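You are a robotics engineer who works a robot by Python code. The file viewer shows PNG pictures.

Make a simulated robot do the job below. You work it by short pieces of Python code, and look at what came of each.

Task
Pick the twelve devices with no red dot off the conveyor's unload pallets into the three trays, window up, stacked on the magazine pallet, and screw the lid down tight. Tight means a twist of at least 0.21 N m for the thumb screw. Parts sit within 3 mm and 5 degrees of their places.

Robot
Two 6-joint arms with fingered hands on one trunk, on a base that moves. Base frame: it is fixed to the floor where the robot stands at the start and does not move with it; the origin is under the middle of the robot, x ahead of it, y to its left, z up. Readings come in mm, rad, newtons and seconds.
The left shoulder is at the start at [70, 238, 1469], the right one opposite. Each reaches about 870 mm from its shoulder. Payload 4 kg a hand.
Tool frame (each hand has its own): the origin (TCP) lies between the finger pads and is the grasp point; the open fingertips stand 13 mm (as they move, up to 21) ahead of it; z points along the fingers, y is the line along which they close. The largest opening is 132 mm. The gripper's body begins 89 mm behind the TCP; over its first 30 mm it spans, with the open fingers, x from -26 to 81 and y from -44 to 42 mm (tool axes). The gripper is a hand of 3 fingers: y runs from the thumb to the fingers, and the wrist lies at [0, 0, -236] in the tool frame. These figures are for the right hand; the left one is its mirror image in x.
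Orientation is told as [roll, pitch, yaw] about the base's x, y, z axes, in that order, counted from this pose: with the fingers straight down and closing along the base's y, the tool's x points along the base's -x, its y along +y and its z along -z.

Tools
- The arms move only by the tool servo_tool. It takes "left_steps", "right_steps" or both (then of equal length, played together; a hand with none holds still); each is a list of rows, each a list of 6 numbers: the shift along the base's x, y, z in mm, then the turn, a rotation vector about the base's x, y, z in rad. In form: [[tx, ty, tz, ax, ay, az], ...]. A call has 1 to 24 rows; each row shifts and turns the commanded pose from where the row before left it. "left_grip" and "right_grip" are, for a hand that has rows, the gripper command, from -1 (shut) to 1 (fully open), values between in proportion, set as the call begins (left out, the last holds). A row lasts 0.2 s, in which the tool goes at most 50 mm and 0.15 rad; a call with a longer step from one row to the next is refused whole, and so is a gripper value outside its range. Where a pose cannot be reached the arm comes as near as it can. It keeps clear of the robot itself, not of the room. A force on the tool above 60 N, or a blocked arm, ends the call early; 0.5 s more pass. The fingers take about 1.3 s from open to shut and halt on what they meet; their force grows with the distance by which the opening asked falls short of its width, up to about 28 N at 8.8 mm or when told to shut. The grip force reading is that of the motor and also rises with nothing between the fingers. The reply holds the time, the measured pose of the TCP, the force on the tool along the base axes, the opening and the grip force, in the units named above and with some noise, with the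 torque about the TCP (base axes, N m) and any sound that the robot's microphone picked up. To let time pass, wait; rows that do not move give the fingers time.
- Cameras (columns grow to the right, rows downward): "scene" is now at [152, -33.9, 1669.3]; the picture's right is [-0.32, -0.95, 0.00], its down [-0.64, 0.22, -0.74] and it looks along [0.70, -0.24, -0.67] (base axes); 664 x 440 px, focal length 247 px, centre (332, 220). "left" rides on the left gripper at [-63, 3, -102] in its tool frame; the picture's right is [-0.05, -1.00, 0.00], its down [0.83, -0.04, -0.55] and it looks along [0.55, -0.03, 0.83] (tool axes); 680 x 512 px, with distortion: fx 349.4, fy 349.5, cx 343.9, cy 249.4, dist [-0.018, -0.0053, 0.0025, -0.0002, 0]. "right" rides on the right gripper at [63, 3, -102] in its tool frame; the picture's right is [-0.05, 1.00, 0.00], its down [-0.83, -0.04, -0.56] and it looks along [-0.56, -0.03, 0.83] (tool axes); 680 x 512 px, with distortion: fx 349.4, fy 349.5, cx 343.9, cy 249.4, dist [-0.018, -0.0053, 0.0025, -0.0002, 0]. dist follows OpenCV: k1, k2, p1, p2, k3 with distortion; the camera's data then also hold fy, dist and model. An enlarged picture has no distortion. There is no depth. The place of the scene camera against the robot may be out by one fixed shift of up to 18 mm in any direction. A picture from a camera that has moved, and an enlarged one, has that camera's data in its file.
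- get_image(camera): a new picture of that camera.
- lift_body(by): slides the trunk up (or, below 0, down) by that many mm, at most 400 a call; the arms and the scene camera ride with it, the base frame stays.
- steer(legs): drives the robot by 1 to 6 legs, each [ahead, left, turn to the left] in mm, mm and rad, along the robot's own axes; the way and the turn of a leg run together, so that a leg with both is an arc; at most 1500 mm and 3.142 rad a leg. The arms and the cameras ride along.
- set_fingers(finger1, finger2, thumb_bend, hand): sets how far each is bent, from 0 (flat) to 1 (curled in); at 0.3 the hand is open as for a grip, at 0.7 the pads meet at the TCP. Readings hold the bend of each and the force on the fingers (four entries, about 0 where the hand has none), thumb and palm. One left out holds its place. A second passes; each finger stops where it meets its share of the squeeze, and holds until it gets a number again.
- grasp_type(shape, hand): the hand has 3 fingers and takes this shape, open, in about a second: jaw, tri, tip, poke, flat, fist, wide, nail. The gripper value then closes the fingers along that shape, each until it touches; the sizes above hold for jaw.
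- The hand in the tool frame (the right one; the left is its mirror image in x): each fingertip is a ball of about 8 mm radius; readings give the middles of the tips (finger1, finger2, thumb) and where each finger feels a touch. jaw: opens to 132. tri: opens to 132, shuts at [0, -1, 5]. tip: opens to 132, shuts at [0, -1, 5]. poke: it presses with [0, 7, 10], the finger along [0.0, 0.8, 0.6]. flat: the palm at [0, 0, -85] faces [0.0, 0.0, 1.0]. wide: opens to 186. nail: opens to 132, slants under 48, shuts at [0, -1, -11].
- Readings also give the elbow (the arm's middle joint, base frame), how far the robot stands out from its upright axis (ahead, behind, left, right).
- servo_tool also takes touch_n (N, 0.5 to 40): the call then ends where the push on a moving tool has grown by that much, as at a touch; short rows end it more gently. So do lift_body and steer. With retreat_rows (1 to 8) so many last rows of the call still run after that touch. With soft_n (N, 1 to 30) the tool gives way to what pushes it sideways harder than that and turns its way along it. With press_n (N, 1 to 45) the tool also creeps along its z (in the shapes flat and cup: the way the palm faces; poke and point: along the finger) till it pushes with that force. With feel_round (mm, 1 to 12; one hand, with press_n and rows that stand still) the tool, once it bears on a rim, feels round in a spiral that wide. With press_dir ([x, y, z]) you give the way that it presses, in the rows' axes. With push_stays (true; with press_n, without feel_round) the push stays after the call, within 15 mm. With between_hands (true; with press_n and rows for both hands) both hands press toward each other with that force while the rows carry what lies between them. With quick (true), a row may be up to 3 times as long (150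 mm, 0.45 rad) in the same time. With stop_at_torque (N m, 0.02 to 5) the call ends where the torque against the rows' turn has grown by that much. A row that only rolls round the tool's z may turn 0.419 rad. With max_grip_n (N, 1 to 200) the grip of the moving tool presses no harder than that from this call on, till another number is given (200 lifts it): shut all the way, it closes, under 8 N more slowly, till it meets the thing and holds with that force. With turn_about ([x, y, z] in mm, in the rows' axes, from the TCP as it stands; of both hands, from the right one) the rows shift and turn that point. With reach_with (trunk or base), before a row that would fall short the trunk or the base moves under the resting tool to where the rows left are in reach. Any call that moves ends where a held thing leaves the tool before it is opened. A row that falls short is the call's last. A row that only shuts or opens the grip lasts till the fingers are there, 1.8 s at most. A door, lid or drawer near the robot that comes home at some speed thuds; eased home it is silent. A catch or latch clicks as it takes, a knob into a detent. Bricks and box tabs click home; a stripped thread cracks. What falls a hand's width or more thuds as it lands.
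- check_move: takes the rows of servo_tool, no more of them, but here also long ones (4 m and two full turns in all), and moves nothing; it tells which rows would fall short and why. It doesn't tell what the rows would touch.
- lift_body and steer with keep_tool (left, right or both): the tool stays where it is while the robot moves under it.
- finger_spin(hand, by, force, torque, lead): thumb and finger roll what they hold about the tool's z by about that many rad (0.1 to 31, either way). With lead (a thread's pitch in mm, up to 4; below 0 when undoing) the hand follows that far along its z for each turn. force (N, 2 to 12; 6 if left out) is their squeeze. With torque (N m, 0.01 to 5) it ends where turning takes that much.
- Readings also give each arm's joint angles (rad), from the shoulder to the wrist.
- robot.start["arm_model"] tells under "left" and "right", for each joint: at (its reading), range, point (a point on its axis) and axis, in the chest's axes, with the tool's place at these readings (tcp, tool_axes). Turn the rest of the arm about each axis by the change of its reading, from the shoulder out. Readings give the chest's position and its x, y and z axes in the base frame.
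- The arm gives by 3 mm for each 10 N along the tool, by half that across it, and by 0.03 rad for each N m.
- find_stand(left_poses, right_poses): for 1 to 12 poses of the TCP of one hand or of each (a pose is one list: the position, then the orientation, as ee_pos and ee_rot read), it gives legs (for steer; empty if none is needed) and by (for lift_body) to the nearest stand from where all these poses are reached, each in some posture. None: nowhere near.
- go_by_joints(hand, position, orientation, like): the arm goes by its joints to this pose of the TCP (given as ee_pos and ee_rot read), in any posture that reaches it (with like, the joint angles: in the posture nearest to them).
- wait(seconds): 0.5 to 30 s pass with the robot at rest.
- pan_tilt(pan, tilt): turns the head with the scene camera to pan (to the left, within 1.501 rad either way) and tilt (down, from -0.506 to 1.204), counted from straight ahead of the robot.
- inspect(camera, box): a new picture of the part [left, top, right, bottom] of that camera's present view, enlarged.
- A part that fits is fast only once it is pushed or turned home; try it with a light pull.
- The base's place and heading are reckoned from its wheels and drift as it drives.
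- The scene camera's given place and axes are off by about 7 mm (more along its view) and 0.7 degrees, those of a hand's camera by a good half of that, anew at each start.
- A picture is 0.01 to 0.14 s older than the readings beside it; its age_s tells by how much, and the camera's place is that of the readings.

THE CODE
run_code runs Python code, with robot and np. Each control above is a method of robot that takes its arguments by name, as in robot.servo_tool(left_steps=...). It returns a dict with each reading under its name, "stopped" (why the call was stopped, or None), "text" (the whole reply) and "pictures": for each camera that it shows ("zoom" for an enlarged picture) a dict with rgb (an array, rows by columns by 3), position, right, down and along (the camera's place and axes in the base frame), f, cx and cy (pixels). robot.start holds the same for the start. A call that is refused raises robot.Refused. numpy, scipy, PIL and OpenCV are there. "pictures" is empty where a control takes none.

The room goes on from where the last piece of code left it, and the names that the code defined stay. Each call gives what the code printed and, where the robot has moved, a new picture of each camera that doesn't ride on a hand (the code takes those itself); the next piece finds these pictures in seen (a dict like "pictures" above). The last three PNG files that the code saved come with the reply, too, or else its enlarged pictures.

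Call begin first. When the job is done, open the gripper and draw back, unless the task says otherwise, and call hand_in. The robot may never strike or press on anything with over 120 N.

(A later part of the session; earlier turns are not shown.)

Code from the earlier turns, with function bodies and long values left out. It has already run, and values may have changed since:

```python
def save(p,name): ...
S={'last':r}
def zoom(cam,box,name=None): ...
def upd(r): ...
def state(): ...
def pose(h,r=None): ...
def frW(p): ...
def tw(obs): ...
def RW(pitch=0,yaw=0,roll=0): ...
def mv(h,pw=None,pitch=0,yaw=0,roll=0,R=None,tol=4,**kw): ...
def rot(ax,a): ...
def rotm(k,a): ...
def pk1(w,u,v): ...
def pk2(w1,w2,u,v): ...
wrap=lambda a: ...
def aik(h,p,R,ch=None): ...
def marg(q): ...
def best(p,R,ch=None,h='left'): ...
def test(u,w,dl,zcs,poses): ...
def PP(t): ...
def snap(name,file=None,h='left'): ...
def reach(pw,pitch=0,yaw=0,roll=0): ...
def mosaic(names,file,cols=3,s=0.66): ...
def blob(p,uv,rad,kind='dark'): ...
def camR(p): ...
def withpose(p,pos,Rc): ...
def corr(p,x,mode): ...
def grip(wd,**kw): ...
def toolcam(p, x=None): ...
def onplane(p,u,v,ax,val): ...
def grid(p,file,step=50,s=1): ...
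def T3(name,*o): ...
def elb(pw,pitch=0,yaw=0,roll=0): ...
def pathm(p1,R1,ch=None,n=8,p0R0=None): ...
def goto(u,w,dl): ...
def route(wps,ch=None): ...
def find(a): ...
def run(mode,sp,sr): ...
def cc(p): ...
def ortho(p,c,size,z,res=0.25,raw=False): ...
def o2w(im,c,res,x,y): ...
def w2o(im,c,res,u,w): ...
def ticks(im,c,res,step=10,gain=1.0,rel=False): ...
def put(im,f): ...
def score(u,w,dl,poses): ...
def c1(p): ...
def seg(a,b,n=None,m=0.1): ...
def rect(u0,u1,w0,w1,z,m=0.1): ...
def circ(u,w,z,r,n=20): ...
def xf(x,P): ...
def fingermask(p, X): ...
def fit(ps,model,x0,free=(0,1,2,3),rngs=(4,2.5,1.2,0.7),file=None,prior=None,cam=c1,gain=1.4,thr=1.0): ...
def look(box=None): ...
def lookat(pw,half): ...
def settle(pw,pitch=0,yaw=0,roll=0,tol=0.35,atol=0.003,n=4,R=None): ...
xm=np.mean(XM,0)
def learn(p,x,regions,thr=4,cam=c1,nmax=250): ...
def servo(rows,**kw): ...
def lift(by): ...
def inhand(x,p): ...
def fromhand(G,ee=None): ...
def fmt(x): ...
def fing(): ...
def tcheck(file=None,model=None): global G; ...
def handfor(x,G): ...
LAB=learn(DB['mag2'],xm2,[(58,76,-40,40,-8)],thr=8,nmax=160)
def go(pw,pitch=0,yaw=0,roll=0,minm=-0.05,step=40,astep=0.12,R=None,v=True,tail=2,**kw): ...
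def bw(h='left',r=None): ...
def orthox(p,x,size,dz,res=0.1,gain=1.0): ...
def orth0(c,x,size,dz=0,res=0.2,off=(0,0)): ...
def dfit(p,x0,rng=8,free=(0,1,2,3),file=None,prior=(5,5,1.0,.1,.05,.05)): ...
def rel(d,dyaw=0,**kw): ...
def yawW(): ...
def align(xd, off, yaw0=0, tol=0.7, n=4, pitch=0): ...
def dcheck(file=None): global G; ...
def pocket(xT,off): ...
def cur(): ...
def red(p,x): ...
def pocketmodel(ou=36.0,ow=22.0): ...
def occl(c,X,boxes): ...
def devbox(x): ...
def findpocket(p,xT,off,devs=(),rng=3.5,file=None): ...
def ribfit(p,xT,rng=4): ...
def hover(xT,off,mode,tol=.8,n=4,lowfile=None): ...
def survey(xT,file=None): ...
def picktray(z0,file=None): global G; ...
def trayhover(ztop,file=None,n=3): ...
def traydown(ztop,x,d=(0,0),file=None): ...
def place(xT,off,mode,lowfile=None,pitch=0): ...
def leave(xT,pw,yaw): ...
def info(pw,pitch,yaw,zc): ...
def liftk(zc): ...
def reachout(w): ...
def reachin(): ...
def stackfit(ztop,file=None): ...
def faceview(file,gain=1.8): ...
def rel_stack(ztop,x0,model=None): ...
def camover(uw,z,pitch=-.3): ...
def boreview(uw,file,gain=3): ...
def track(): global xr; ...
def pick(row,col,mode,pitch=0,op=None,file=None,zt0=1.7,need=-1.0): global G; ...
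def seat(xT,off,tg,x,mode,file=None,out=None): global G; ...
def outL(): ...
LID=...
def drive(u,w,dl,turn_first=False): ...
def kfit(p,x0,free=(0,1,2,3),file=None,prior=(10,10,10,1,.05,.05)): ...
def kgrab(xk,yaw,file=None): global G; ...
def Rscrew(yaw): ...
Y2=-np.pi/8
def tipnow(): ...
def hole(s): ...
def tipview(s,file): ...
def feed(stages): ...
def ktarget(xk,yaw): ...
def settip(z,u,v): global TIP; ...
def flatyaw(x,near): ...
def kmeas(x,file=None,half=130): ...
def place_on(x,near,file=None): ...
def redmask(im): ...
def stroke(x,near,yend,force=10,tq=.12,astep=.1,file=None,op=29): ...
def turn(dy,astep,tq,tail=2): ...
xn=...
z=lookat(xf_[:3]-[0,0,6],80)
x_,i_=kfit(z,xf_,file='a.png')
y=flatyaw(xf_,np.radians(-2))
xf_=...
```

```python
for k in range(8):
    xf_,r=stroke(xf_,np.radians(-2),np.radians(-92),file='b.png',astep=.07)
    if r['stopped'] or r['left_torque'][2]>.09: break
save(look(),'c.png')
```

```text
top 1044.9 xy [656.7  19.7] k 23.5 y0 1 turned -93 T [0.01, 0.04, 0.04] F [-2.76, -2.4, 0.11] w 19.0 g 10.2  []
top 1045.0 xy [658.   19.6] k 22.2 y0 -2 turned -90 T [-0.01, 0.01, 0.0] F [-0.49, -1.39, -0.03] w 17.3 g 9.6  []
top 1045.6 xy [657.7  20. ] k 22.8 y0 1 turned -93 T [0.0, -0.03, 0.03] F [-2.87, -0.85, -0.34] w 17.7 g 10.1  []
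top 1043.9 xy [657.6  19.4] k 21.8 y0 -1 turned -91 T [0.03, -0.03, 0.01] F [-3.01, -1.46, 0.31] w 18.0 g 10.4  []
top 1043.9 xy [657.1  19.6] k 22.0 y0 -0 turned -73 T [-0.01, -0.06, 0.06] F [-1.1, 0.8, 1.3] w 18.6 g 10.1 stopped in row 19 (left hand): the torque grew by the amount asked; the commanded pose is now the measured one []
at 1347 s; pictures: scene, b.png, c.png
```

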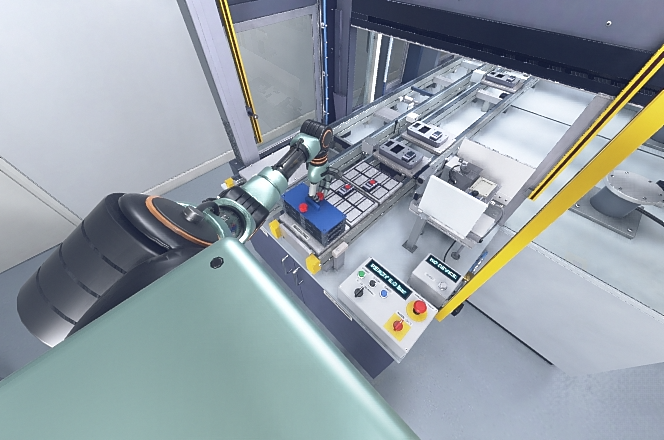

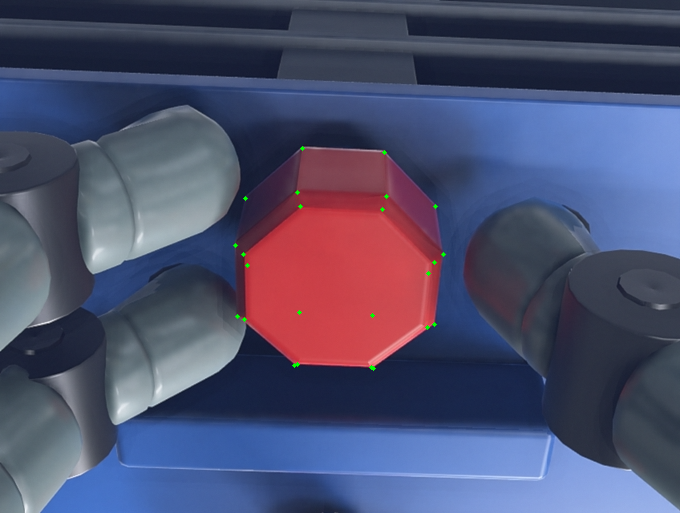

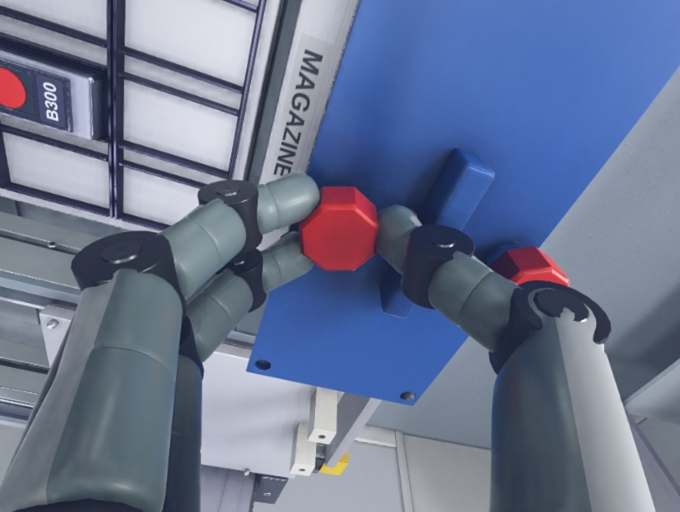

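```python
def tmean(n=6):
    T=[];F=[]
    for k in range(n):
        state(); T.append(S['last']['left_torque']); F.append(S['last']['left_ft_force'])
    T=np.mean(T,0); F=np.mean(F,0); off=pose('left')[1]@np.array([0,1.4,0])/1000
    return float((T-np.cross(off,F))[2]),F
def tighten(x,near,ylim,target=.28,force=26,da=.035,file=None):
    x,y,e=place_on(x,near,file); b,_=tmean(10); print('bias',round(b,3),'knob',fmt(x))
    grip(0,max_grip_n=force); fing(); y0=yawW(); t,F=tmean(); print('gripped T',round(t-b,3),F.round(1))
    while yawW()>ylim:
        d=da if t-b<target-.06 else da*.5
        off=S['cmd'][1]@np.array([0,1.4,0])
        r=upd(robot.servo_tool(left_steps=[[0,0,0,0,0,-d/2]]*2,turn_about=[float(a) for a in off],stop_at_torque=.15))
        t,F=tmean(); snd=[l for l in r['text'].split('\n') if 'sound' in l or 'heard' in l or 'crack' in l]
        print(f'{np.degrees(yawW()-y0):6.1f} T {t-b:.3f} F {F.round(1)} w {S["last"]["left_width"]} ff {S["last"]["left_finger forces"]}',r['stopped'] or '',snd)
        if r['stopped'] or snd: break
        if t-b>=target:
            t,F=tmean(12); print('   check',round(t-b,3))
            if t-b>=target-.01: break
    S['cmd']=pose('left'); return x,t-b
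grip(30)
xf_,tq=tighten(xf_,np.radians(-5),np.radians(-45),file='a.png')
state(); z=lookat(xf_[:3]-[0,0,8],130); print(kfit(z,xf_+[0,0,0,yawW()-flatyaw(xf_,np.radians(-5)),0,0],file='b.png'))
```

```text
bias 0.002 knob (657.1,20.4,1043.3) yaw 0.7400 roll 0.0000 pitch 0.0000
   tips [[-12.0, 15.8, 4.1], [12.2, 16.2, 4.8], [0.2, -16.7, 2.8]] ff [9.0, 9.9, 0.1, 0.0, 19.7, 0.0]
gripped T 0.008 [-0.2 -0.3  0. ]
  -1.8 T 0.098 F [-2.1 -1.9 -0.1] w 20.1 ff [9.6, 13.5, 0.0, 0.1, 23.4, 0.0]  []
  -3.7 T 0.129 F [-1.8  1.1  0.6] w 20.1 ff [10.4, 14.5, 0.0, 0.0, 22.0, 0.0]  []
  -5.7 T 0.131 F [-1.5  1.1  0.6] w 20.1 ff [10.7, 14.5, 0.0, 0.0, 22.1, 0.1]  []
  -7.4 T 0.123 F [-0.2 -0.9  0.4] w 20.1 ff [10.5, 13.6, 0.1, 0.0, 23.1, 0.0]  []
  -9.9 T 0.137 F [ 0.6 -1.7  0. ] w 20.0 ff [10.7, 13.8, 0.1, 0.1, 23.6, 0.0]  []
 -11.6 T 0.135 F [ 0.5 -1.4  0.2] w 20.0 ff [10.7, 14.0, 0.0, 0.0, 23.5, 0.1]  []
 -13.6 T 0.155 F [-1.   0.7  0. ] w 20.0 ff [10.8, 15.5, 0.1, 0.0, 22.7, 0.1]  []
 -15.9 T 0.124 F [-1.9 -1.4 -0.1] w 20.0 ff [10.2, 14.7, 0.0, 0.0, 23.7, 0.0]  []
 -17.4 T 0.156 F [-2.6 -1.7  0. ] w 20.0 ff [10.2, 15.4, 0.1, 0.1, 23.9, 0.0]  []
 -19.7 T 0.145 F [-0.2 -1.   0.2] w 20.0 ff [11.1, 15.0, 0.0, 0.0, 23.4, 0.0]  []
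 -21.6 T 0.161 F [-1.1  1.2  0.6] w 20.0 ff [11.0, 16.2, 0.1, 0.0, 22.4, 0.0]  []
 -23.8 T 0.153 F [-1.8 -2.2 -0.2] w 20.0 ff [10.5, 15.0, 0.1, 0.0, 23.7, 0.0]  []
 -25.7 T 0.169 F [-2.5 -2.   0.1] w 19.9 ff [10.3, 15.0, 0.0, 0.0, 23.8, 0.0]  []
 -27.7 T 0.166 F [-3.5 -1.1  0.1] w 19.9 ff [10.3, 15.9, 0.0, 0.1, 23.6, 0.0]  []
 -29.5 T 0.182 F [-3.6 -1.1 -0.2] w 19.7 ff [10.4, 16.2, 0.0, 0.0, 23.9, 0.0]  []
 -31.7 T 0.170 F [-3.  -1.4 -0. ] w 19.7 ff [10.6, 16.0, 0.0, 0.0, 24.0, 0.1]  []
 -33.5 T 0.173 F [-2.4 -2.6 -0.1] w 19.7 ff [10.8, 15.4, 0.0, 0.0, 24.4, 0.0]  []
 -35.5 T 0.197 F [-2.3 -2.4 -0.2] w 19.7 ff [10.8, 15.7, 0.0, 0.1, 24.4, 0.0]  []
 -37.6 T 0.183 F [-2.5 -2.4  0.5] w 19.8 ff [11.1, 15.5, 0.0, 0.0, 24.6, 0.1]  []
 -39.5 T 0.194 F [-2.6 -2.6  0. ] w 19.8 ff [11.0, 15.7, 0.0, 0.1, 24.5, 0.1]  []
 -41.7 T 0.194 F [-2.1 -2.6  0.2] w 19.8 ff [11.3, 15.5, 0.1, 0.1, 24.6, 0.1]  []
 -43.3 T 0.194 F [-2.3 -2.6 -0.1] w 19.8 ff [11.2, 15.9, 0.1, 0.1, 24.8, 0.0]  []
 -45.5 T 0.205 F [-3.  -0.7 -0.1] w 19.8 ff [11.2, 16.6, 0.0, 0.0, 24.4, 0.1]  []
 -47.6 T 0.192 F [-3.4 -1.   0. ] w 19.8 ff [11.1, 16.2, 0.0, 0.1, 24.4, 0.0]  []
 -49.6 T 0.226 F [-1.9  0.4  0.3] w 19.7 ff [10.9, 17.6, 0.0, 0.0, 23.3, 0.0]  []
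 -50.2 T 0.214 F [-4.1 -0.2  0.1] w 19.7 ff [10.7, 17.4, 0.0, 0.1, 24.2, 0.1]  []
 -52.5 T 0.229 F [-1.8  0.5 -0.2] w 19.7 ff [11.2, 17.7, 0.0, 0.1, 23.4, 0.0]  []
 -53.5 T 0.221 F [-1.8  0.4 -0. ] w 19.7 ff [11.2, 17.7, 0.0, 0.0, 23.5, 0.0]  []
 -54.5 T 0.227 F [-2.7  0.3 -0. ] w 19.4 ff [11.4, 17.7, 0.1, 0.0, 23.4, 0.0]  []
 -55.4 T 0.228 F [-0.1 -1.8  0.1] w 19.4 ff [12.1, 16.5, 0.0, 0.0, 23.4, 0.1]  []
 -56.6 T 0.218 F [-1.6 -2.8  0. ] w 19.4 ff [11.6, 16.8, 0.1, 0.0, 24.6, 0.0]  []
 -58.5 T 0.225 F [-3.  -1.6 -0.4] w 19.4 ff [11.4, 17.3, 0.0, 0.1, 24.7, 0.1]  []
 -59.5 T 0.227 F [-2.   0.5 -0.2] w 19.4 ff [11.8, 18.2, 0.0, 0.0, 23.8, 0.1]  []
 -60.4 T 0.234 F [-0.9 -1.3  0.1] w 19.4 ff [12.7, 17.2, 0.0, 0.0, 24.1, 0.0]  []
 -61.5 T 0.235 F [-2.2 -2.3 -0.3] w 19.7 ff [12.6, 17.3, 0.0, 0.0, 25.6, 0.0]  []
 -62.4 T 0.252 F [-1.5  1.3  0.3] w 19.7 ff [12.7, 19.1, 0.0, 0.0, 24.8, 0.1]  []
 -63.2 T 0.243 F [-1.8  1.3  0.6] w 19.7 ff [12.8, 18.8, 0.0, 0.1, 25.0, 0.0]  []
 -64.5 T 0.233 F [-1.7  0.5 -0.1] w 19.5 ff [13.0, 18.4, 0.0, 0.1, 24.7, 0.0]  []
 -65.4 T 0.236 F [-2.1  0.7 -0.1] w 19.6 ff [12.8, 18.3, 0.1, 0.0, 24.6, 0.1]  []
(array([ 656.56,   19.56, 1043.44,    0.49,    0.  ,    0.  ]), 'n 158 med 0.06')
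at 1508 s; pictures: scene, a.png, b.png
```

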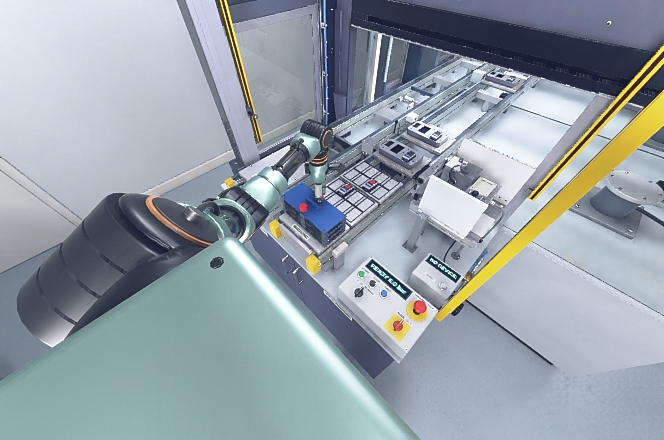

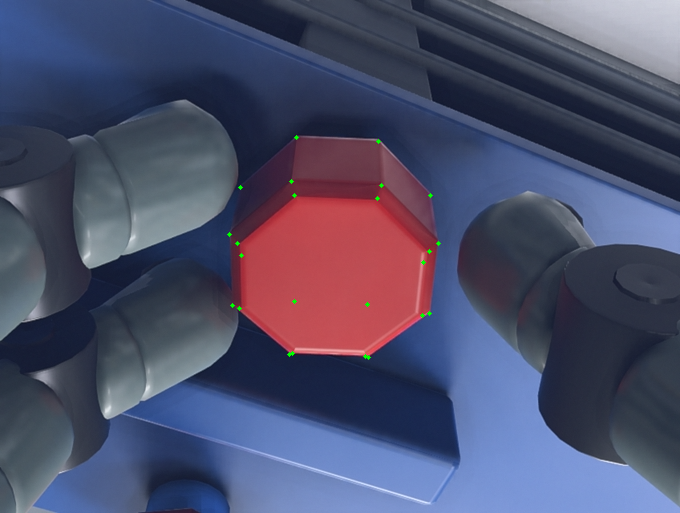

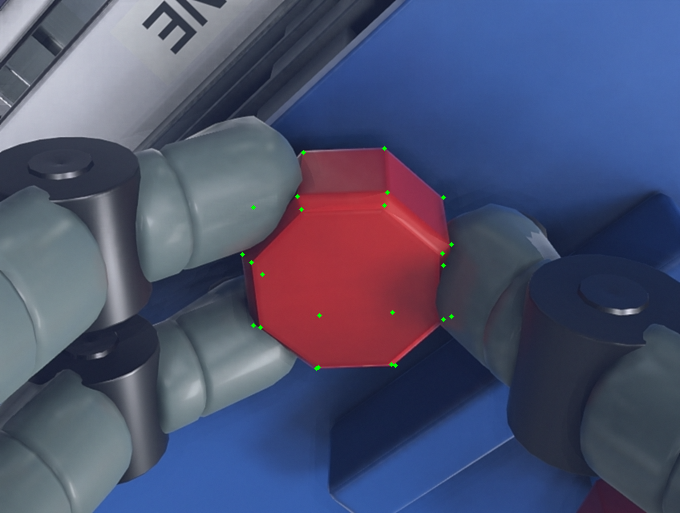

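```python
def cont(b,ylim,target=.28,da=.05):
    y0=yawW(); hist=[]
    while yawW()>ylim:
        off=S['cmd'][1]@np.array([0,1.4,0])
        r=upd(robot.servo_tool(left_steps=[[0,0,0,0,0,-da/2]]*2,turn_about=[float(a) for a in off],stop_at_torque=.2))
        t,F=tmean(8); snd=[l for l in r['text'].split('\n') if 'sound' in l or 'heard' in l or 'crack' in l]; hist.append(t-b)
        print(f'{np.degrees(yawW()-y0):6.1f} T {t-b:.3f} F {F.round(1)} w {S["last"]["left_width"]} ff {S["last"]["left_finger forces"]}',r['stopped'] or '',snd)
        if r['stopped'] or snd or (len(hist)>1 and np.mean(hist[-2:])>=target): break
    S['cmd']=pose('left'); return hist
h=cont(0.002,np.radians(-78))
state(); z=lookat(xf_[:3]-[0,0,8],130); x_,i_=kfit(z,np.r_[xf_[:3],yawW()-np.pi/8+.09,0,0],file='b.png'); print(fmt(x_),i_,np.degrees(yawW()))
```

```text
-2.8 T 0.248 F [-1.7  1.3  0. ] w 19.4 ff [13.1, 18.9, 0.0, 0.0, 24.5, 0.0]  []
  -5.8 T 0.261 F [-2.   0.7  0.1] w 19.4 ff [12.7, 19.0, 0.0, 0.0, 24.9, 0.0]  []
  -8.5 T 0.271 F [-2.   0.8 -0.6] w 19.4 ff [12.8, 18.9, 0.0, 0.1, 25.0, 0.0]  []
 -11.4 T 0.270 F [-2.4  0.8 -0.1] w 19.4 ff [12.7, 19.2, 0.0, 0.1, 25.1, 0.0]  []
 -14.2 T 0.290 F [-2.5  0.7  0.1] w 19.4 ff [12.7, 19.4, 0.0, 0.0, 25.3, 0.0]  []
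 -17.0 T 0.300 F [-2.3  0.8  0.1] w 19.4 ff [13.1, 19.5, 0.1, 0.0, 25.3, 0.1]  []
(656.2,19.9,1043.2) yaw -1.3650 roll 0.0000 pitch 0.0000 n 160 med 0.07 -62.280512330720484
at 1537 s; pictures: scene, b.png
```

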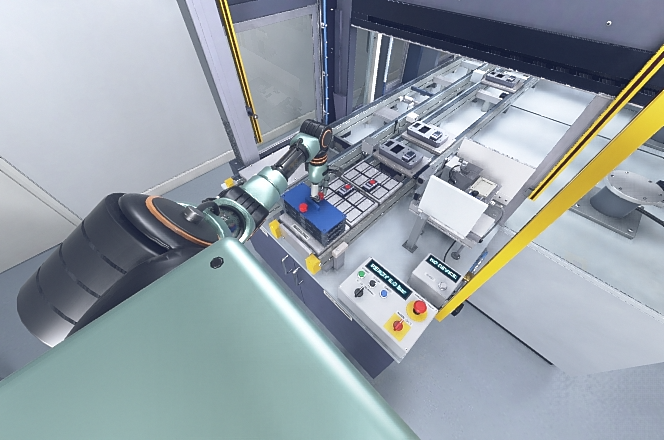

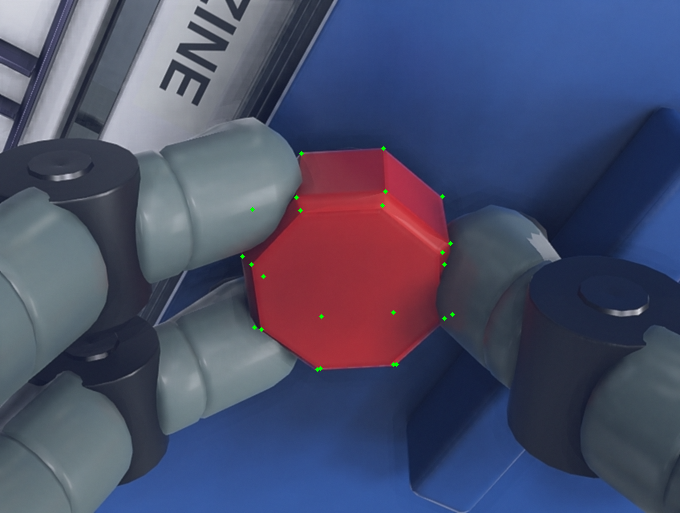

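```python
xf_=x_.copy(); xf_[3]%=np.pi/4
rel([0,0,0],dyaw=.05,v=False); grip(0,max_grip_n=5); grip(30,max_grip_n=12); xf_,ok,i_=kmeas(xf_); print('far after release',fmt(xf_),i_,np.degrees(xf_[3])%45)
go(cur()+[0,0,30],yaw=yawW(),step=5,v=False)
y=flatyaw(xn,np.radians(55)); go(ktarget(xn,y)+[0,0,30],yaw=y,step=15)
state(); z=lookat(xn[:3]-[0,0,6],80); x_,i_=kfit(z,xn,file='a.png'); print(fmt(x_),i_); xn=x_.copy(); xn[2]=1043
y=flatyaw(xn,np.radians(55)); go(ktarget(xn,y),yaw=y,step=3,touch_n=3); assert not S['last']['stopped']
xn,y,e=place_on(xn,y,'a.png'); bn,_=tmean(10); print('bias',round(bn,3),'knob',fmt(xn),np.degrees(y))
grip(0,max_grip_n=26); fing(); h=cont(bn,np.radians(-22),da=.07)
state(); z=lookat(xn[:3]-[0,0,8],130); x_,i_=kfit(z,np.r_[xn[:3],yawW()-np.pi/8+.09,0,0],file='b.png'); print(fmt(x_),i_,np.degrees(yawW()))
```

```text
far after release (656.1,17.8,1042.5) yaw 0.2067 roll 0.0000 pitch 0.0000 n 190 med 0.06 11.844088263714971
W [ 585.6   18.7 1071. ] rpy [0.007, 0.001, 1.215] F [-0.1 -0.1 -0.9] T [-0.01 -0.01  0.02] w 30.0 g 0.1  
(581.1,21.0,1044.0) yaw 0.1316 roll 0.0000 pitch 0.0000 n 268 med 0.05
W [ 582.7   20.3 1039.8] rpy [0.001, -0.001, 1.304] F [-0.4 -0.4 -0.8] T [0. 0. 0.] w 29.6 g 0.0  
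bias -0.004 knob (580.9,20.5,1043.2) yaw 0.1208 roll 0.0000 pitch 0.0000 75.03813487611824
   tips [[-11.9, 16.9, 4.8], [11.7, 18.0, 5.0], [0.4, -17.5, 3.3]] ff [5.3, 5.9, 0.0, 0.1, 12.9, 0.1]
  -3.7 T 0.070 F [ 1.4 -1.7 -0.2] w 18.3 ff [9.8, 12.7, 0.0, 0.1, 23.8, 0.0]  []
  -7.6 T 0.095 F [ 3.6 -2.4  0. ] w 18.1 ff [9.4, 12.2, 0.1, 0.1, 24.9, 0.0]  []
 -11.7 T 0.084 F [ 3.1 -1.7  0.4] w 18.2 ff [10.9, 12.1, 0.1, 0.0, 25.0, 0.0]  []
 -15.8 T 0.117 F [ 3.  -1.4 -0.3] w 18.2 ff [11.1, 12.7, 0.1, 0.0, 24.6, 0.0]  []
 -19.5 T 0.117 F [ 0.7 -2.2 -0. ] w 18.1 ff [11.0, 13.9, 0.1, 0.0, 24.0, 0.0]  []
 -23.8 T 0.134 F [ 0.1 -2.1  0. ] w 18.2 ff [11.2, 14.1, 0.0, 0.1, 24.2, 0.0]  []
 -27.8 T 0.141 F [-0.2 -2.2  0.2] w 18.3 ff [10.9, 14.8, 0.1, 0.0, 24.3, 0.1]  []
 -31.5 T 0.140 F [-2.6  0.2 -0.2] w 18.0 ff [11.8, 16.1, 0.1, 0.0, 23.0, 0.1]  []
 -35.8 T 0.158 F [-2.2  0.4  0.2] w 18.0 ff [11.9, 16.4, 0.0, 0.0, 23.2, 0.1]  []
 -39.6 T 0.155 F [-0.6 -1.8 -0.1] w 18.0 ff [11.3, 15.4, 0.1, 0.1, 24.5, 0.0]  []
 -43.7 T 0.176 F [-4.4  0.2 -1.7] w 18.0 ff [11.9, 17.7, 0.0, 0.0, 22.7, 0.1]  []
 -47.8 T 0.166 F [-2.3 -0.2  0.1] w 18.0 ff [11.9, 16.9, 0.0, 0.1, 23.4, 0.0]  []
 -51.7 T 0.165 F [-3.9  1.3 -0.1] w 17.9 ff [12.1, 17.6, 0.0, 0.0, 22.7, 0.0]  []
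 -55.7 T 0.201 F [-4.9  0.3  0.1] w 18.0 ff [11.5, 18.4, 0.1, 0.0, 23.2, 0.0]  []
 -59.7 T 0.215 F [-5.4  0.  -0.2] w 17.9 ff [11.3, 18.4, 0.0, 0.1, 23.2, 0.0]  []
 -63.7 T 0.217 F [-4.5 -1.3 -0.1] w 17.9 ff [11.1, 18.0, 0.0, 0.0, 24.0, 0.1]  []
 -67.6 T 0.234 F [-4.5 -0.7 -0.1] w 17.9 ff [11.0, 17.8, 0.0, 0.1, 24.1, 0.1]  []
 -71.7 T 0.235 F [-4.3 -1.2 -0.2] w 17.9 ff [11.0, 17.7, 0.1, 0.0, 24.0, 0.0]  []
 -75.8 T 0.251 F [-4.2 -0.9 -0.3] w 17.9 ff [11.1, 18.1, 0.0, 0.0, 24.3, 0.1]  []
 -79.5 T 0.259 F [-4.9  0.6 -0. ] w 17.9 ff [11.1, 19.2, 0.0, 0.0, 23.9, 0.0]  []
 -83.6 T 0.268 F [-6.   1.1  0.2] w 17.9 ff [10.8, 19.8, 0.0, 0.0, 23.7, 0.0]  []
 -87.7 T 0.286 F [-7.6  0.5  0.5] w 17.9 ff [10.3, 20.0, 0.0, 0.1, 24.2, 0.0]  []
 -91.8 T 0.301 F [-6.4 -0.6 -0.4] w 17.8 ff [10.4, 19.7, 0.0, 0.0, 25.4, 0.1]  []
(580.4,20.1,1042.5) yaw -0.6030 roll 0.0000 pitch 0.0000 n 152 med 0.05 -17.246029633437782
at 1668 s; pictures: scene, a.png, b.png
```

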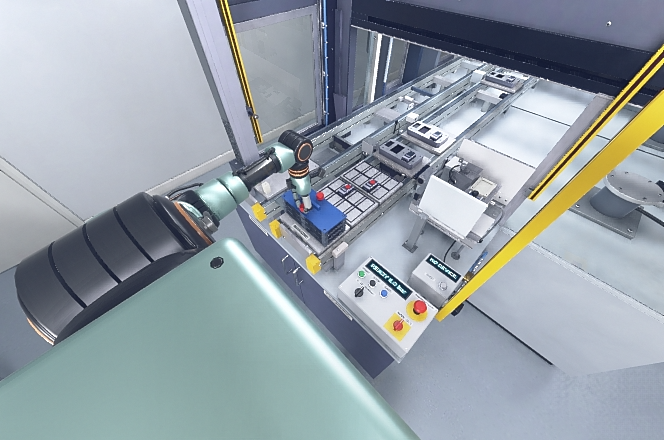

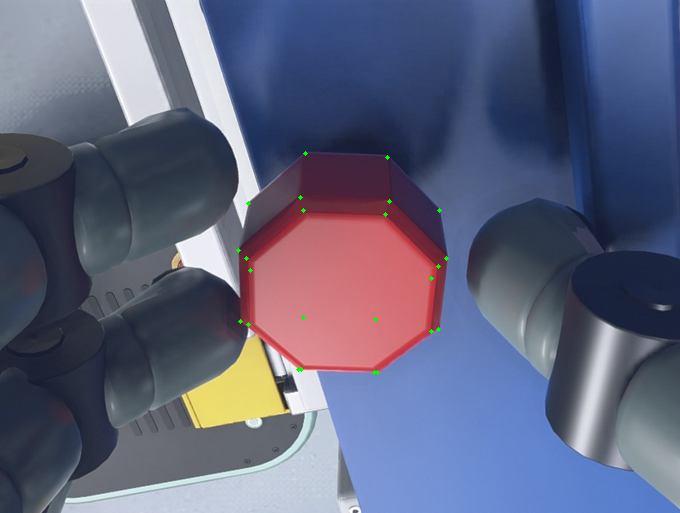

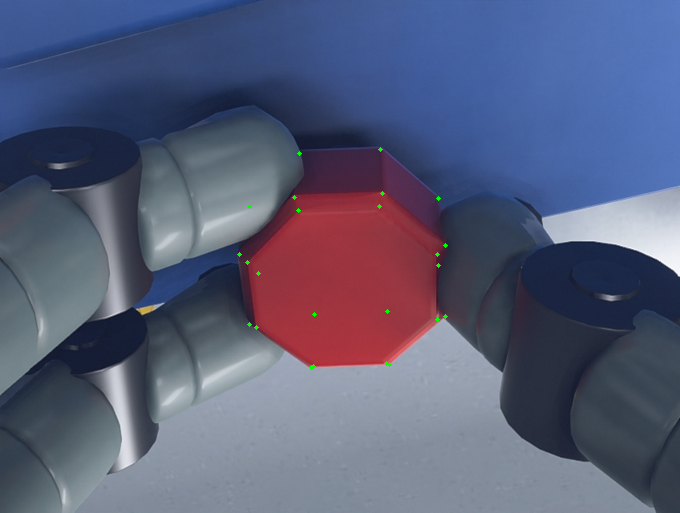

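```python
xn=x_.copy(); xn[3]%=np.pi/4
rel([0,0,0],dyaw=.05,v=False); grip(0,max_grip_n=5); grip(30,max_grip_n=12); xn,ok,i_=kmeas(xn); print('near after release',fmt(xn),i_,np.degrees(xn[3])%45)
def recheck(x,near,ylim,file):
    go(cur()+[0,0,30],yaw=yawW(),step=5,v=False)
    y=flatyaw(x,near); go(ktarget(x,y)+[0,0,30],yaw=y,step=15,v=False)
    state(); z=lookat(x[:3]-[0,0,6],80); x_,i_=kfit(z,x); x=x_.copy(); x[2]=1043
    y=flatyaw(x,near); go(ktarget(x,y),yaw=y,step=3,touch_n=3,v=False); assert not S['last']['stopped']
    x,y,e=place_on(x,y); b,_=tmean(10); k0=np.degrees(x[3])%45; print('bias',round(b,3),'knob before',round(k0,1))
    grip(0,max_grip_n=26); robot.wait(seconds=.5); state(); h=cont(b,yawW()-.22,target=.235,da=.022)
    rel([0,0,0],dyaw=.04,v=False); grip(0,max_grip_n=5); grip(30,max_grip_n=12); x,ok,i_=kmeas(x,file); print('knob after',round(np.degrees(x[3])%45,1),i_)
    return x
xf_=recheck(xf_,np.radians(-25),None,'a.png')
```

```text
near after release (580.9,19.6,1043.4) yaw 0.1896 roll 0.0000 pitch 0.0000 n 181 med 0.04 10.86147611688726
bias 0.012 knob before 12.0
  -0.9 T 0.045 F [-0.3 -2.1 -2. ] w 18.0 ff [9.8, 11.5, 0.0, 0.0, 23.2, 0.1]  []
  -2.2 T 0.127 F [-0.5 -1.9 -0.2] w 18.0 ff [9.7, 13.1, 0.1, 0.0, 23.6, 0.0]  []
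  -3.4 T 0.179 F [ 0.3 -3.4 -0.1] w 18.0 ff [9.8, 13.6, 0.1, 0.0, 24.2, 0.1]  []
  -4.4 T 0.228 F [ 0.4 -3.6 -1.9] w 17.9 ff [9.7, 15.2, 0.0, 0.0, 24.9, 0.0]  []
  -5.5 T 0.264 F [ 0.8 -3.9  0.4] w 17.9 ff [9.7, 15.7, 0.1, 0.0, 25.4, 0.0]  []
knob after 11.1 n 184 med 0.05
at 1716 s; pictures: scene, a.png
```

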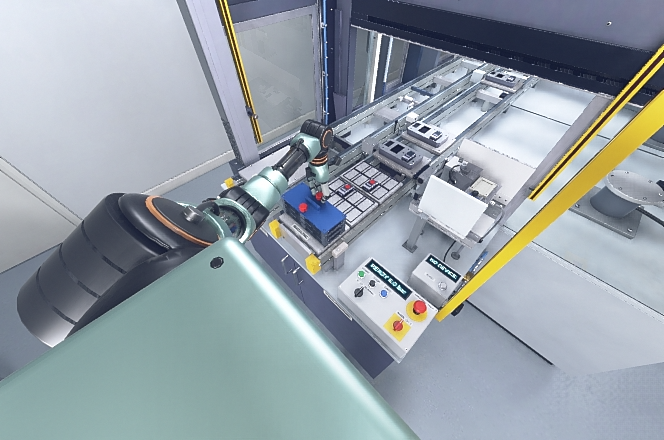

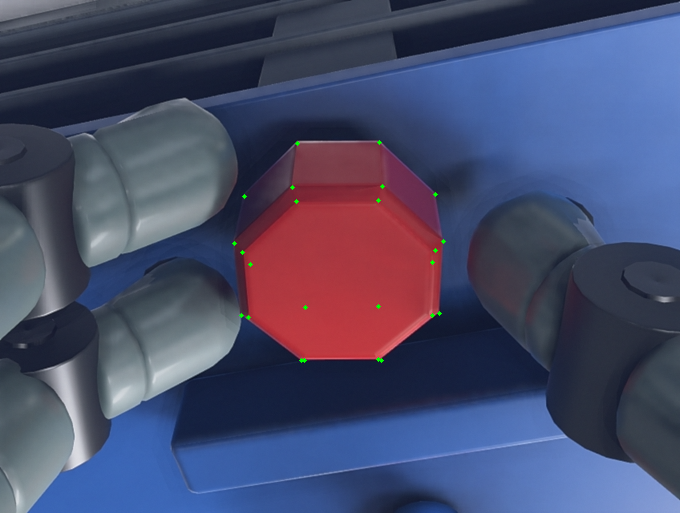

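```python
xn=recheck(xn,np.radians(30),None,'a.png')
go(cur()+[0,0,40],yaw=yawW(),step=5,v=False); grip(100)
go([560,18,1130],yaw=0,step=20); state(); p=look()
x_,i_=fit(p,LID,[(xn[0]+xf_[0])/2,(xn[1]+xf_[1])/2,1015,0.0],rngs=(3,2,1.2,.7),file='b.png'); print('lid',fmt(x_),i_); xl=x_.copy()
print(xm)
```

```text
bias -0.003 knob before 10.7
  -1.1 T 0.093 F [ 1.5 -3.6 -0. ] w 18.2 ff [10.2, 12.4, 0.1, 0.1, 25.5, 0.0]  []
  -2.1 T 0.149 F [ 1.7 -3.6 -0.1] w 18.2 ff [10.0, 13.2, 0.1, 0.0, 25.6, 0.0]  []
  -3.3 T 0.200 F [ 1.8 -3.9  0. ] w 18.4 ff [9.6, 14.5, 0.1, 0.1, 25.9, 0.0]  []
  -4.3 T 0.245 F [ 0.3 -2.9 -0.5] w 18.4 ff [9.8, 15.9, 0.0, 0.0, 25.3, 0.0]  []
  -5.7 T 0.288 F [ 0.2 -2.6  0. ] w 18.4 ff [9.8, 16.6, 0.0, 0.1, 25.5, 0.1]  []
knob after 9.7 n 158 med 0.07
W [ 559.7   17.8 1131.7] rpy [0.005, 0.003, -0.007] F [ 0.1 -0.4 -0.6] T [-0.01 -0.    0.  ] w 98.1 g 0.1  
lid (620.7,19.8,1013.0) yaw -0.0067 roll 0.0000 pitch 0.0000 n 165 inl 0.90 med 0.11
[618.74  16.41 932.86   0.     0.     0.  ]
at 1766 s; pictures: scene, a.png, b.png
```

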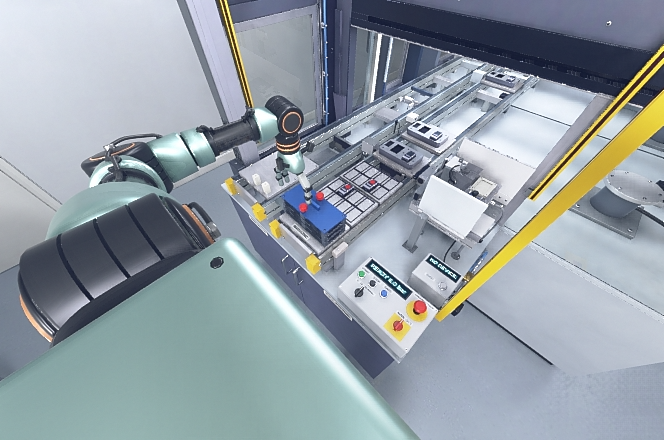

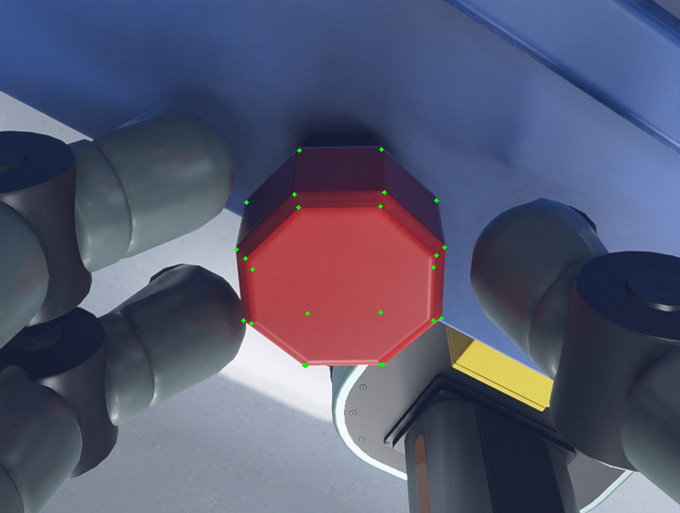

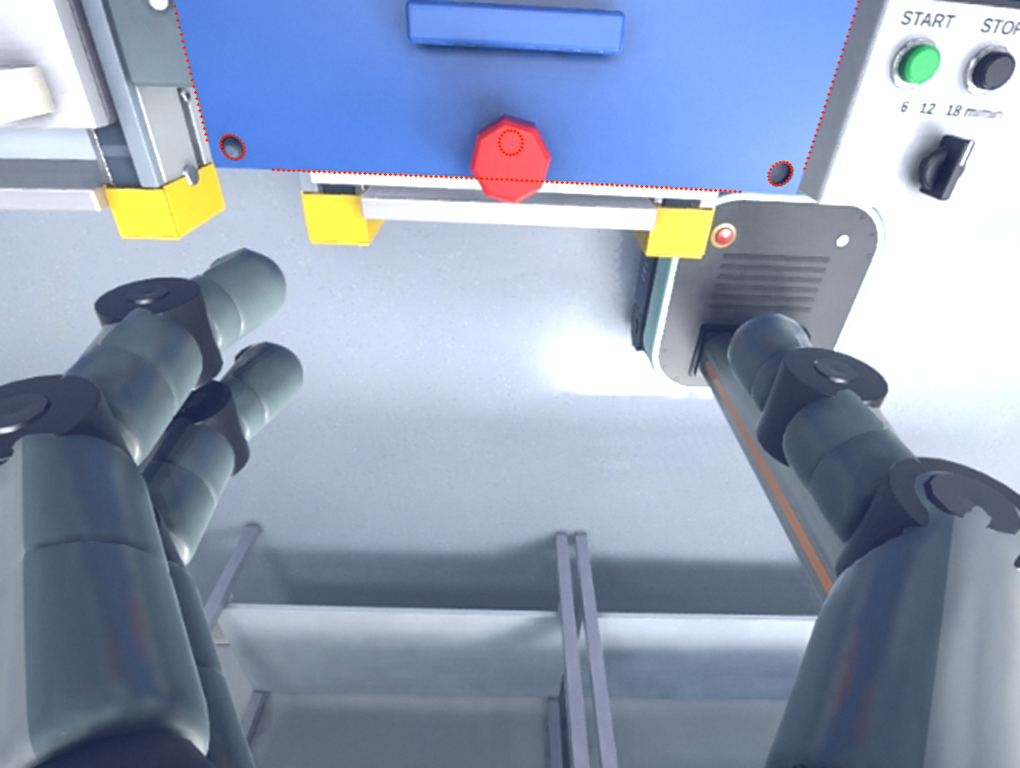

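```python
go([640,18,1120],yaw=0,step=20,v=False); go([735,18,1075],yaw=0,step=15,touch_n=4)
xm[:2]=[619.3,19.6]
p=faceview('a.png'); save(p,'b.png')
xb,i=fit(p,LAB,np.r_[xm[:3],.0025,0,0],free=(0,1),rngs=(3,2,1.2,.6)); print('mag',fmt(xb),i)
x_,i_=fit(p,LID,xl[:4],rngs=(3,2,1.2,.7),file='c.png'); print('lid',fmt(x_),i_)
```

```text
W [ 735.8   18.5 1075.6] rpy [-0.003, 0.001, -0.005] F [ 0.1  0.3 -0.5] T [-0.01 -0.02  0.02] w 98.2 g 0.0  
mag (619.4,19.5,932.9) yaw 0.0025 roll 0.0000 pitch 0.0000 n 134 inl 0.72 med 0.17
mag (619.5,19.5,932.9) yaw 0.0025 roll 0.0000 pitch 0.0000 n 133 inl 0.71 med 0.16
lid (621.1,20.5,1016.5) yaw -0.0081 roll 0.0000 pitch 0.0000 n 236 inl 0.80 med 0.15
at 1773 s; pictures: scene, a.png, b.png, c.png
```

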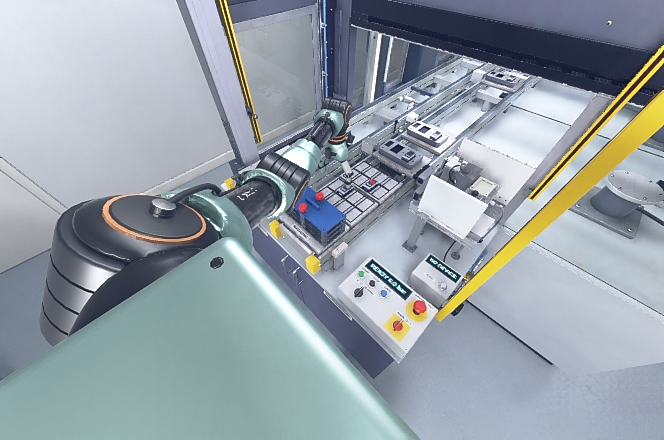

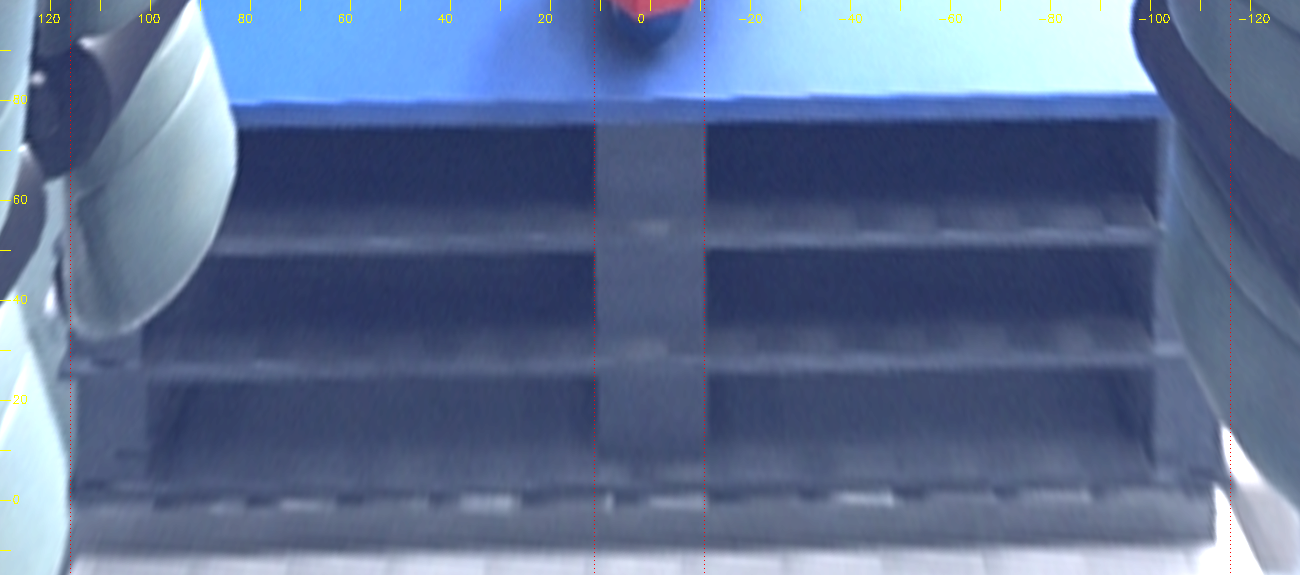

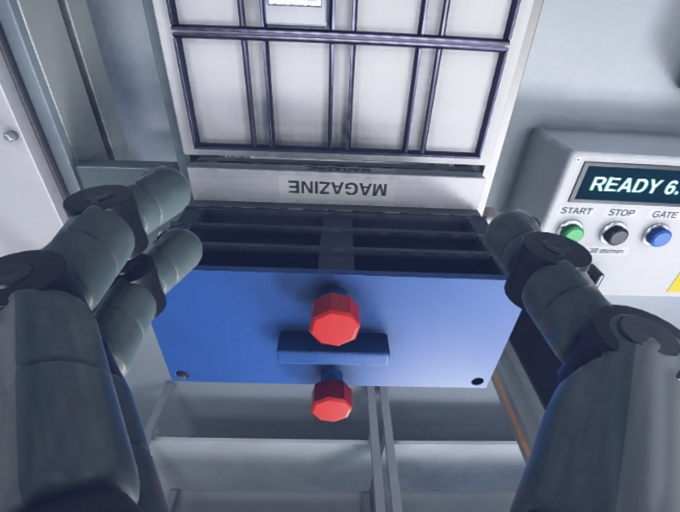

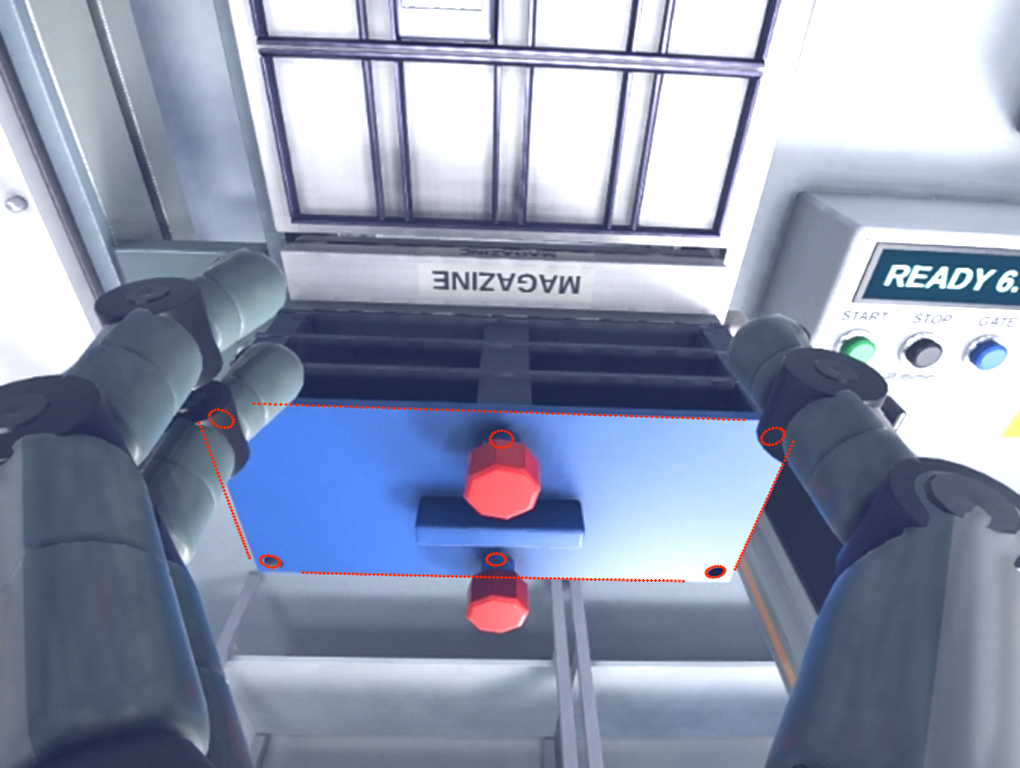

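```python
grip(132); state(); p=look()
xb,i=fit(p,LAB,np.r_[xm[:3],.0025,0,0],free=(0,1,3),rngs=(3,2,1.2,.6)); print('mag',fmt(xb),i)
x_,i_=fit(p,LID,[620,20,1015.4,-.005],free=(0,1,3),rngs=(3,2,1.2,.7)); print('lid z fixed',fmt(x_),i_)
x_,i_=fit(p,LID,x_[:4],free=(0,1,2,3,4,5),rngs=(2,1.2,.7)); print('lid 6dof',fmt(x_),i_)
z=lookat([660,19,990],200); put((255*(np.asarray(z['rgb'])/255.)**.6).astype(np.uint8),'a.png')
go([720,18,1140],yaw=0,step=20,v=False); go([575,18,1150],yaw=0,step=25)
drive(0,-512,0)
z=zoom('scene',[250,90,490,250]); save(z,'b.png')
```

```text
mag (619.4,19.7,932.9) yaw -0.0014 roll 0.0000 pitch 0.0000 n 134 inl 0.67 med 0.16
lid z fixed (620.2,19.5,1015.4) yaw -0.0071 roll 0.0000 pitch 0.0000 n 328 inl 0.60 med 0.22
lid 6dof (619.8,19.4,1015.2) yaw -0.0092 roll 0.0011 pitch 0.0079 n 329 inl 0.74 med 0.15
W [ 575.8   20.1 1148.4] rpy [-0.001, -0.001, -0.003] F [ 0.2 -0.3 -0.2] T [-0.01 -0.05  0.  ] w 131.8 g 0.1  
base [  -2.3 -512. ] 0.008 None
W [ 421.3   22.5 1149.1] rpy [0.001, -0.001, -0.003] F [0.  0.  0.1] T [-0.02 -0.01  0.  ] w 131.8 g 0.0
at 1780 s; pictures: scene, a.png, b.png
```

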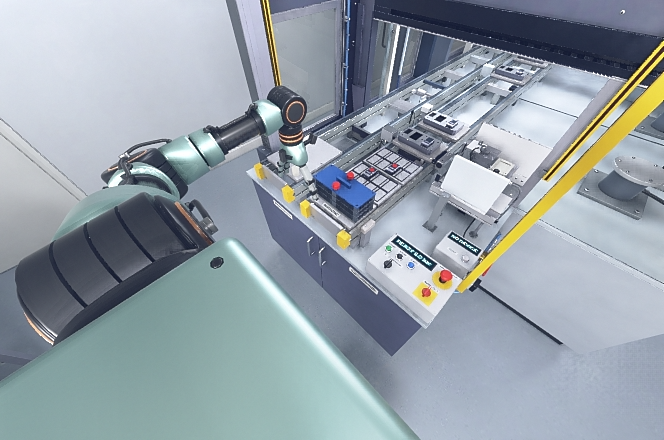

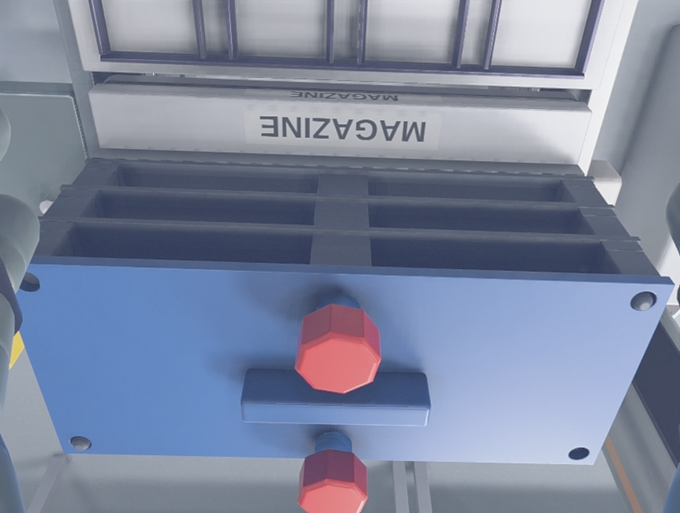

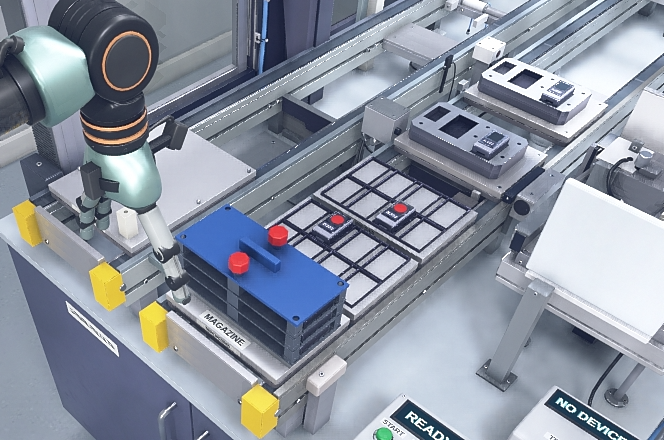

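```python
r=robot.servo_tool(right_steps=[[0]*6],right_grip=1); print(r['stopped'],r['left_width'],r['right_width'])
r=robot.wait(seconds=3); print(r['left_mean force'],r['right_mean force'])
z=zoom('scene',[295,145,415,235]); save(z,'a.png')
```

```text
None 131.8 131.2
[0.04, 0.08, 0.06] [-0.13, 0.11, 0.05]
at 1785 s; pictures: scene, a.png
```

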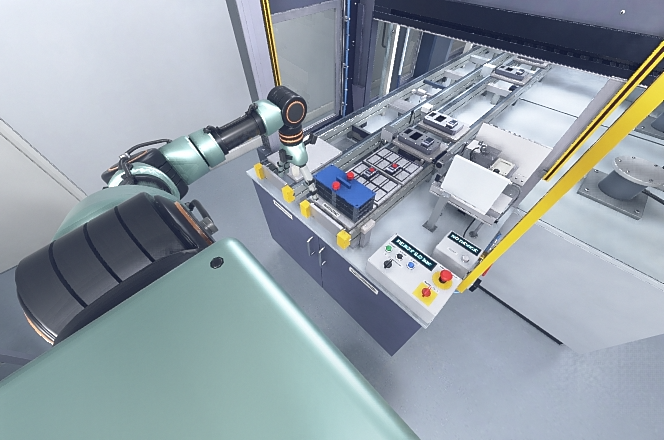

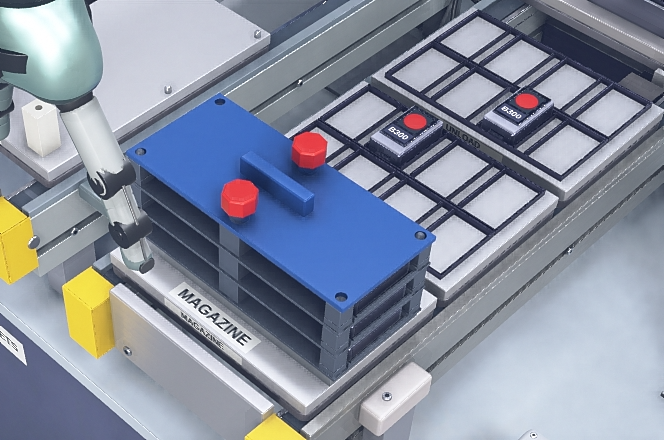

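Request:
hand_in()

```text
Handed in.
```

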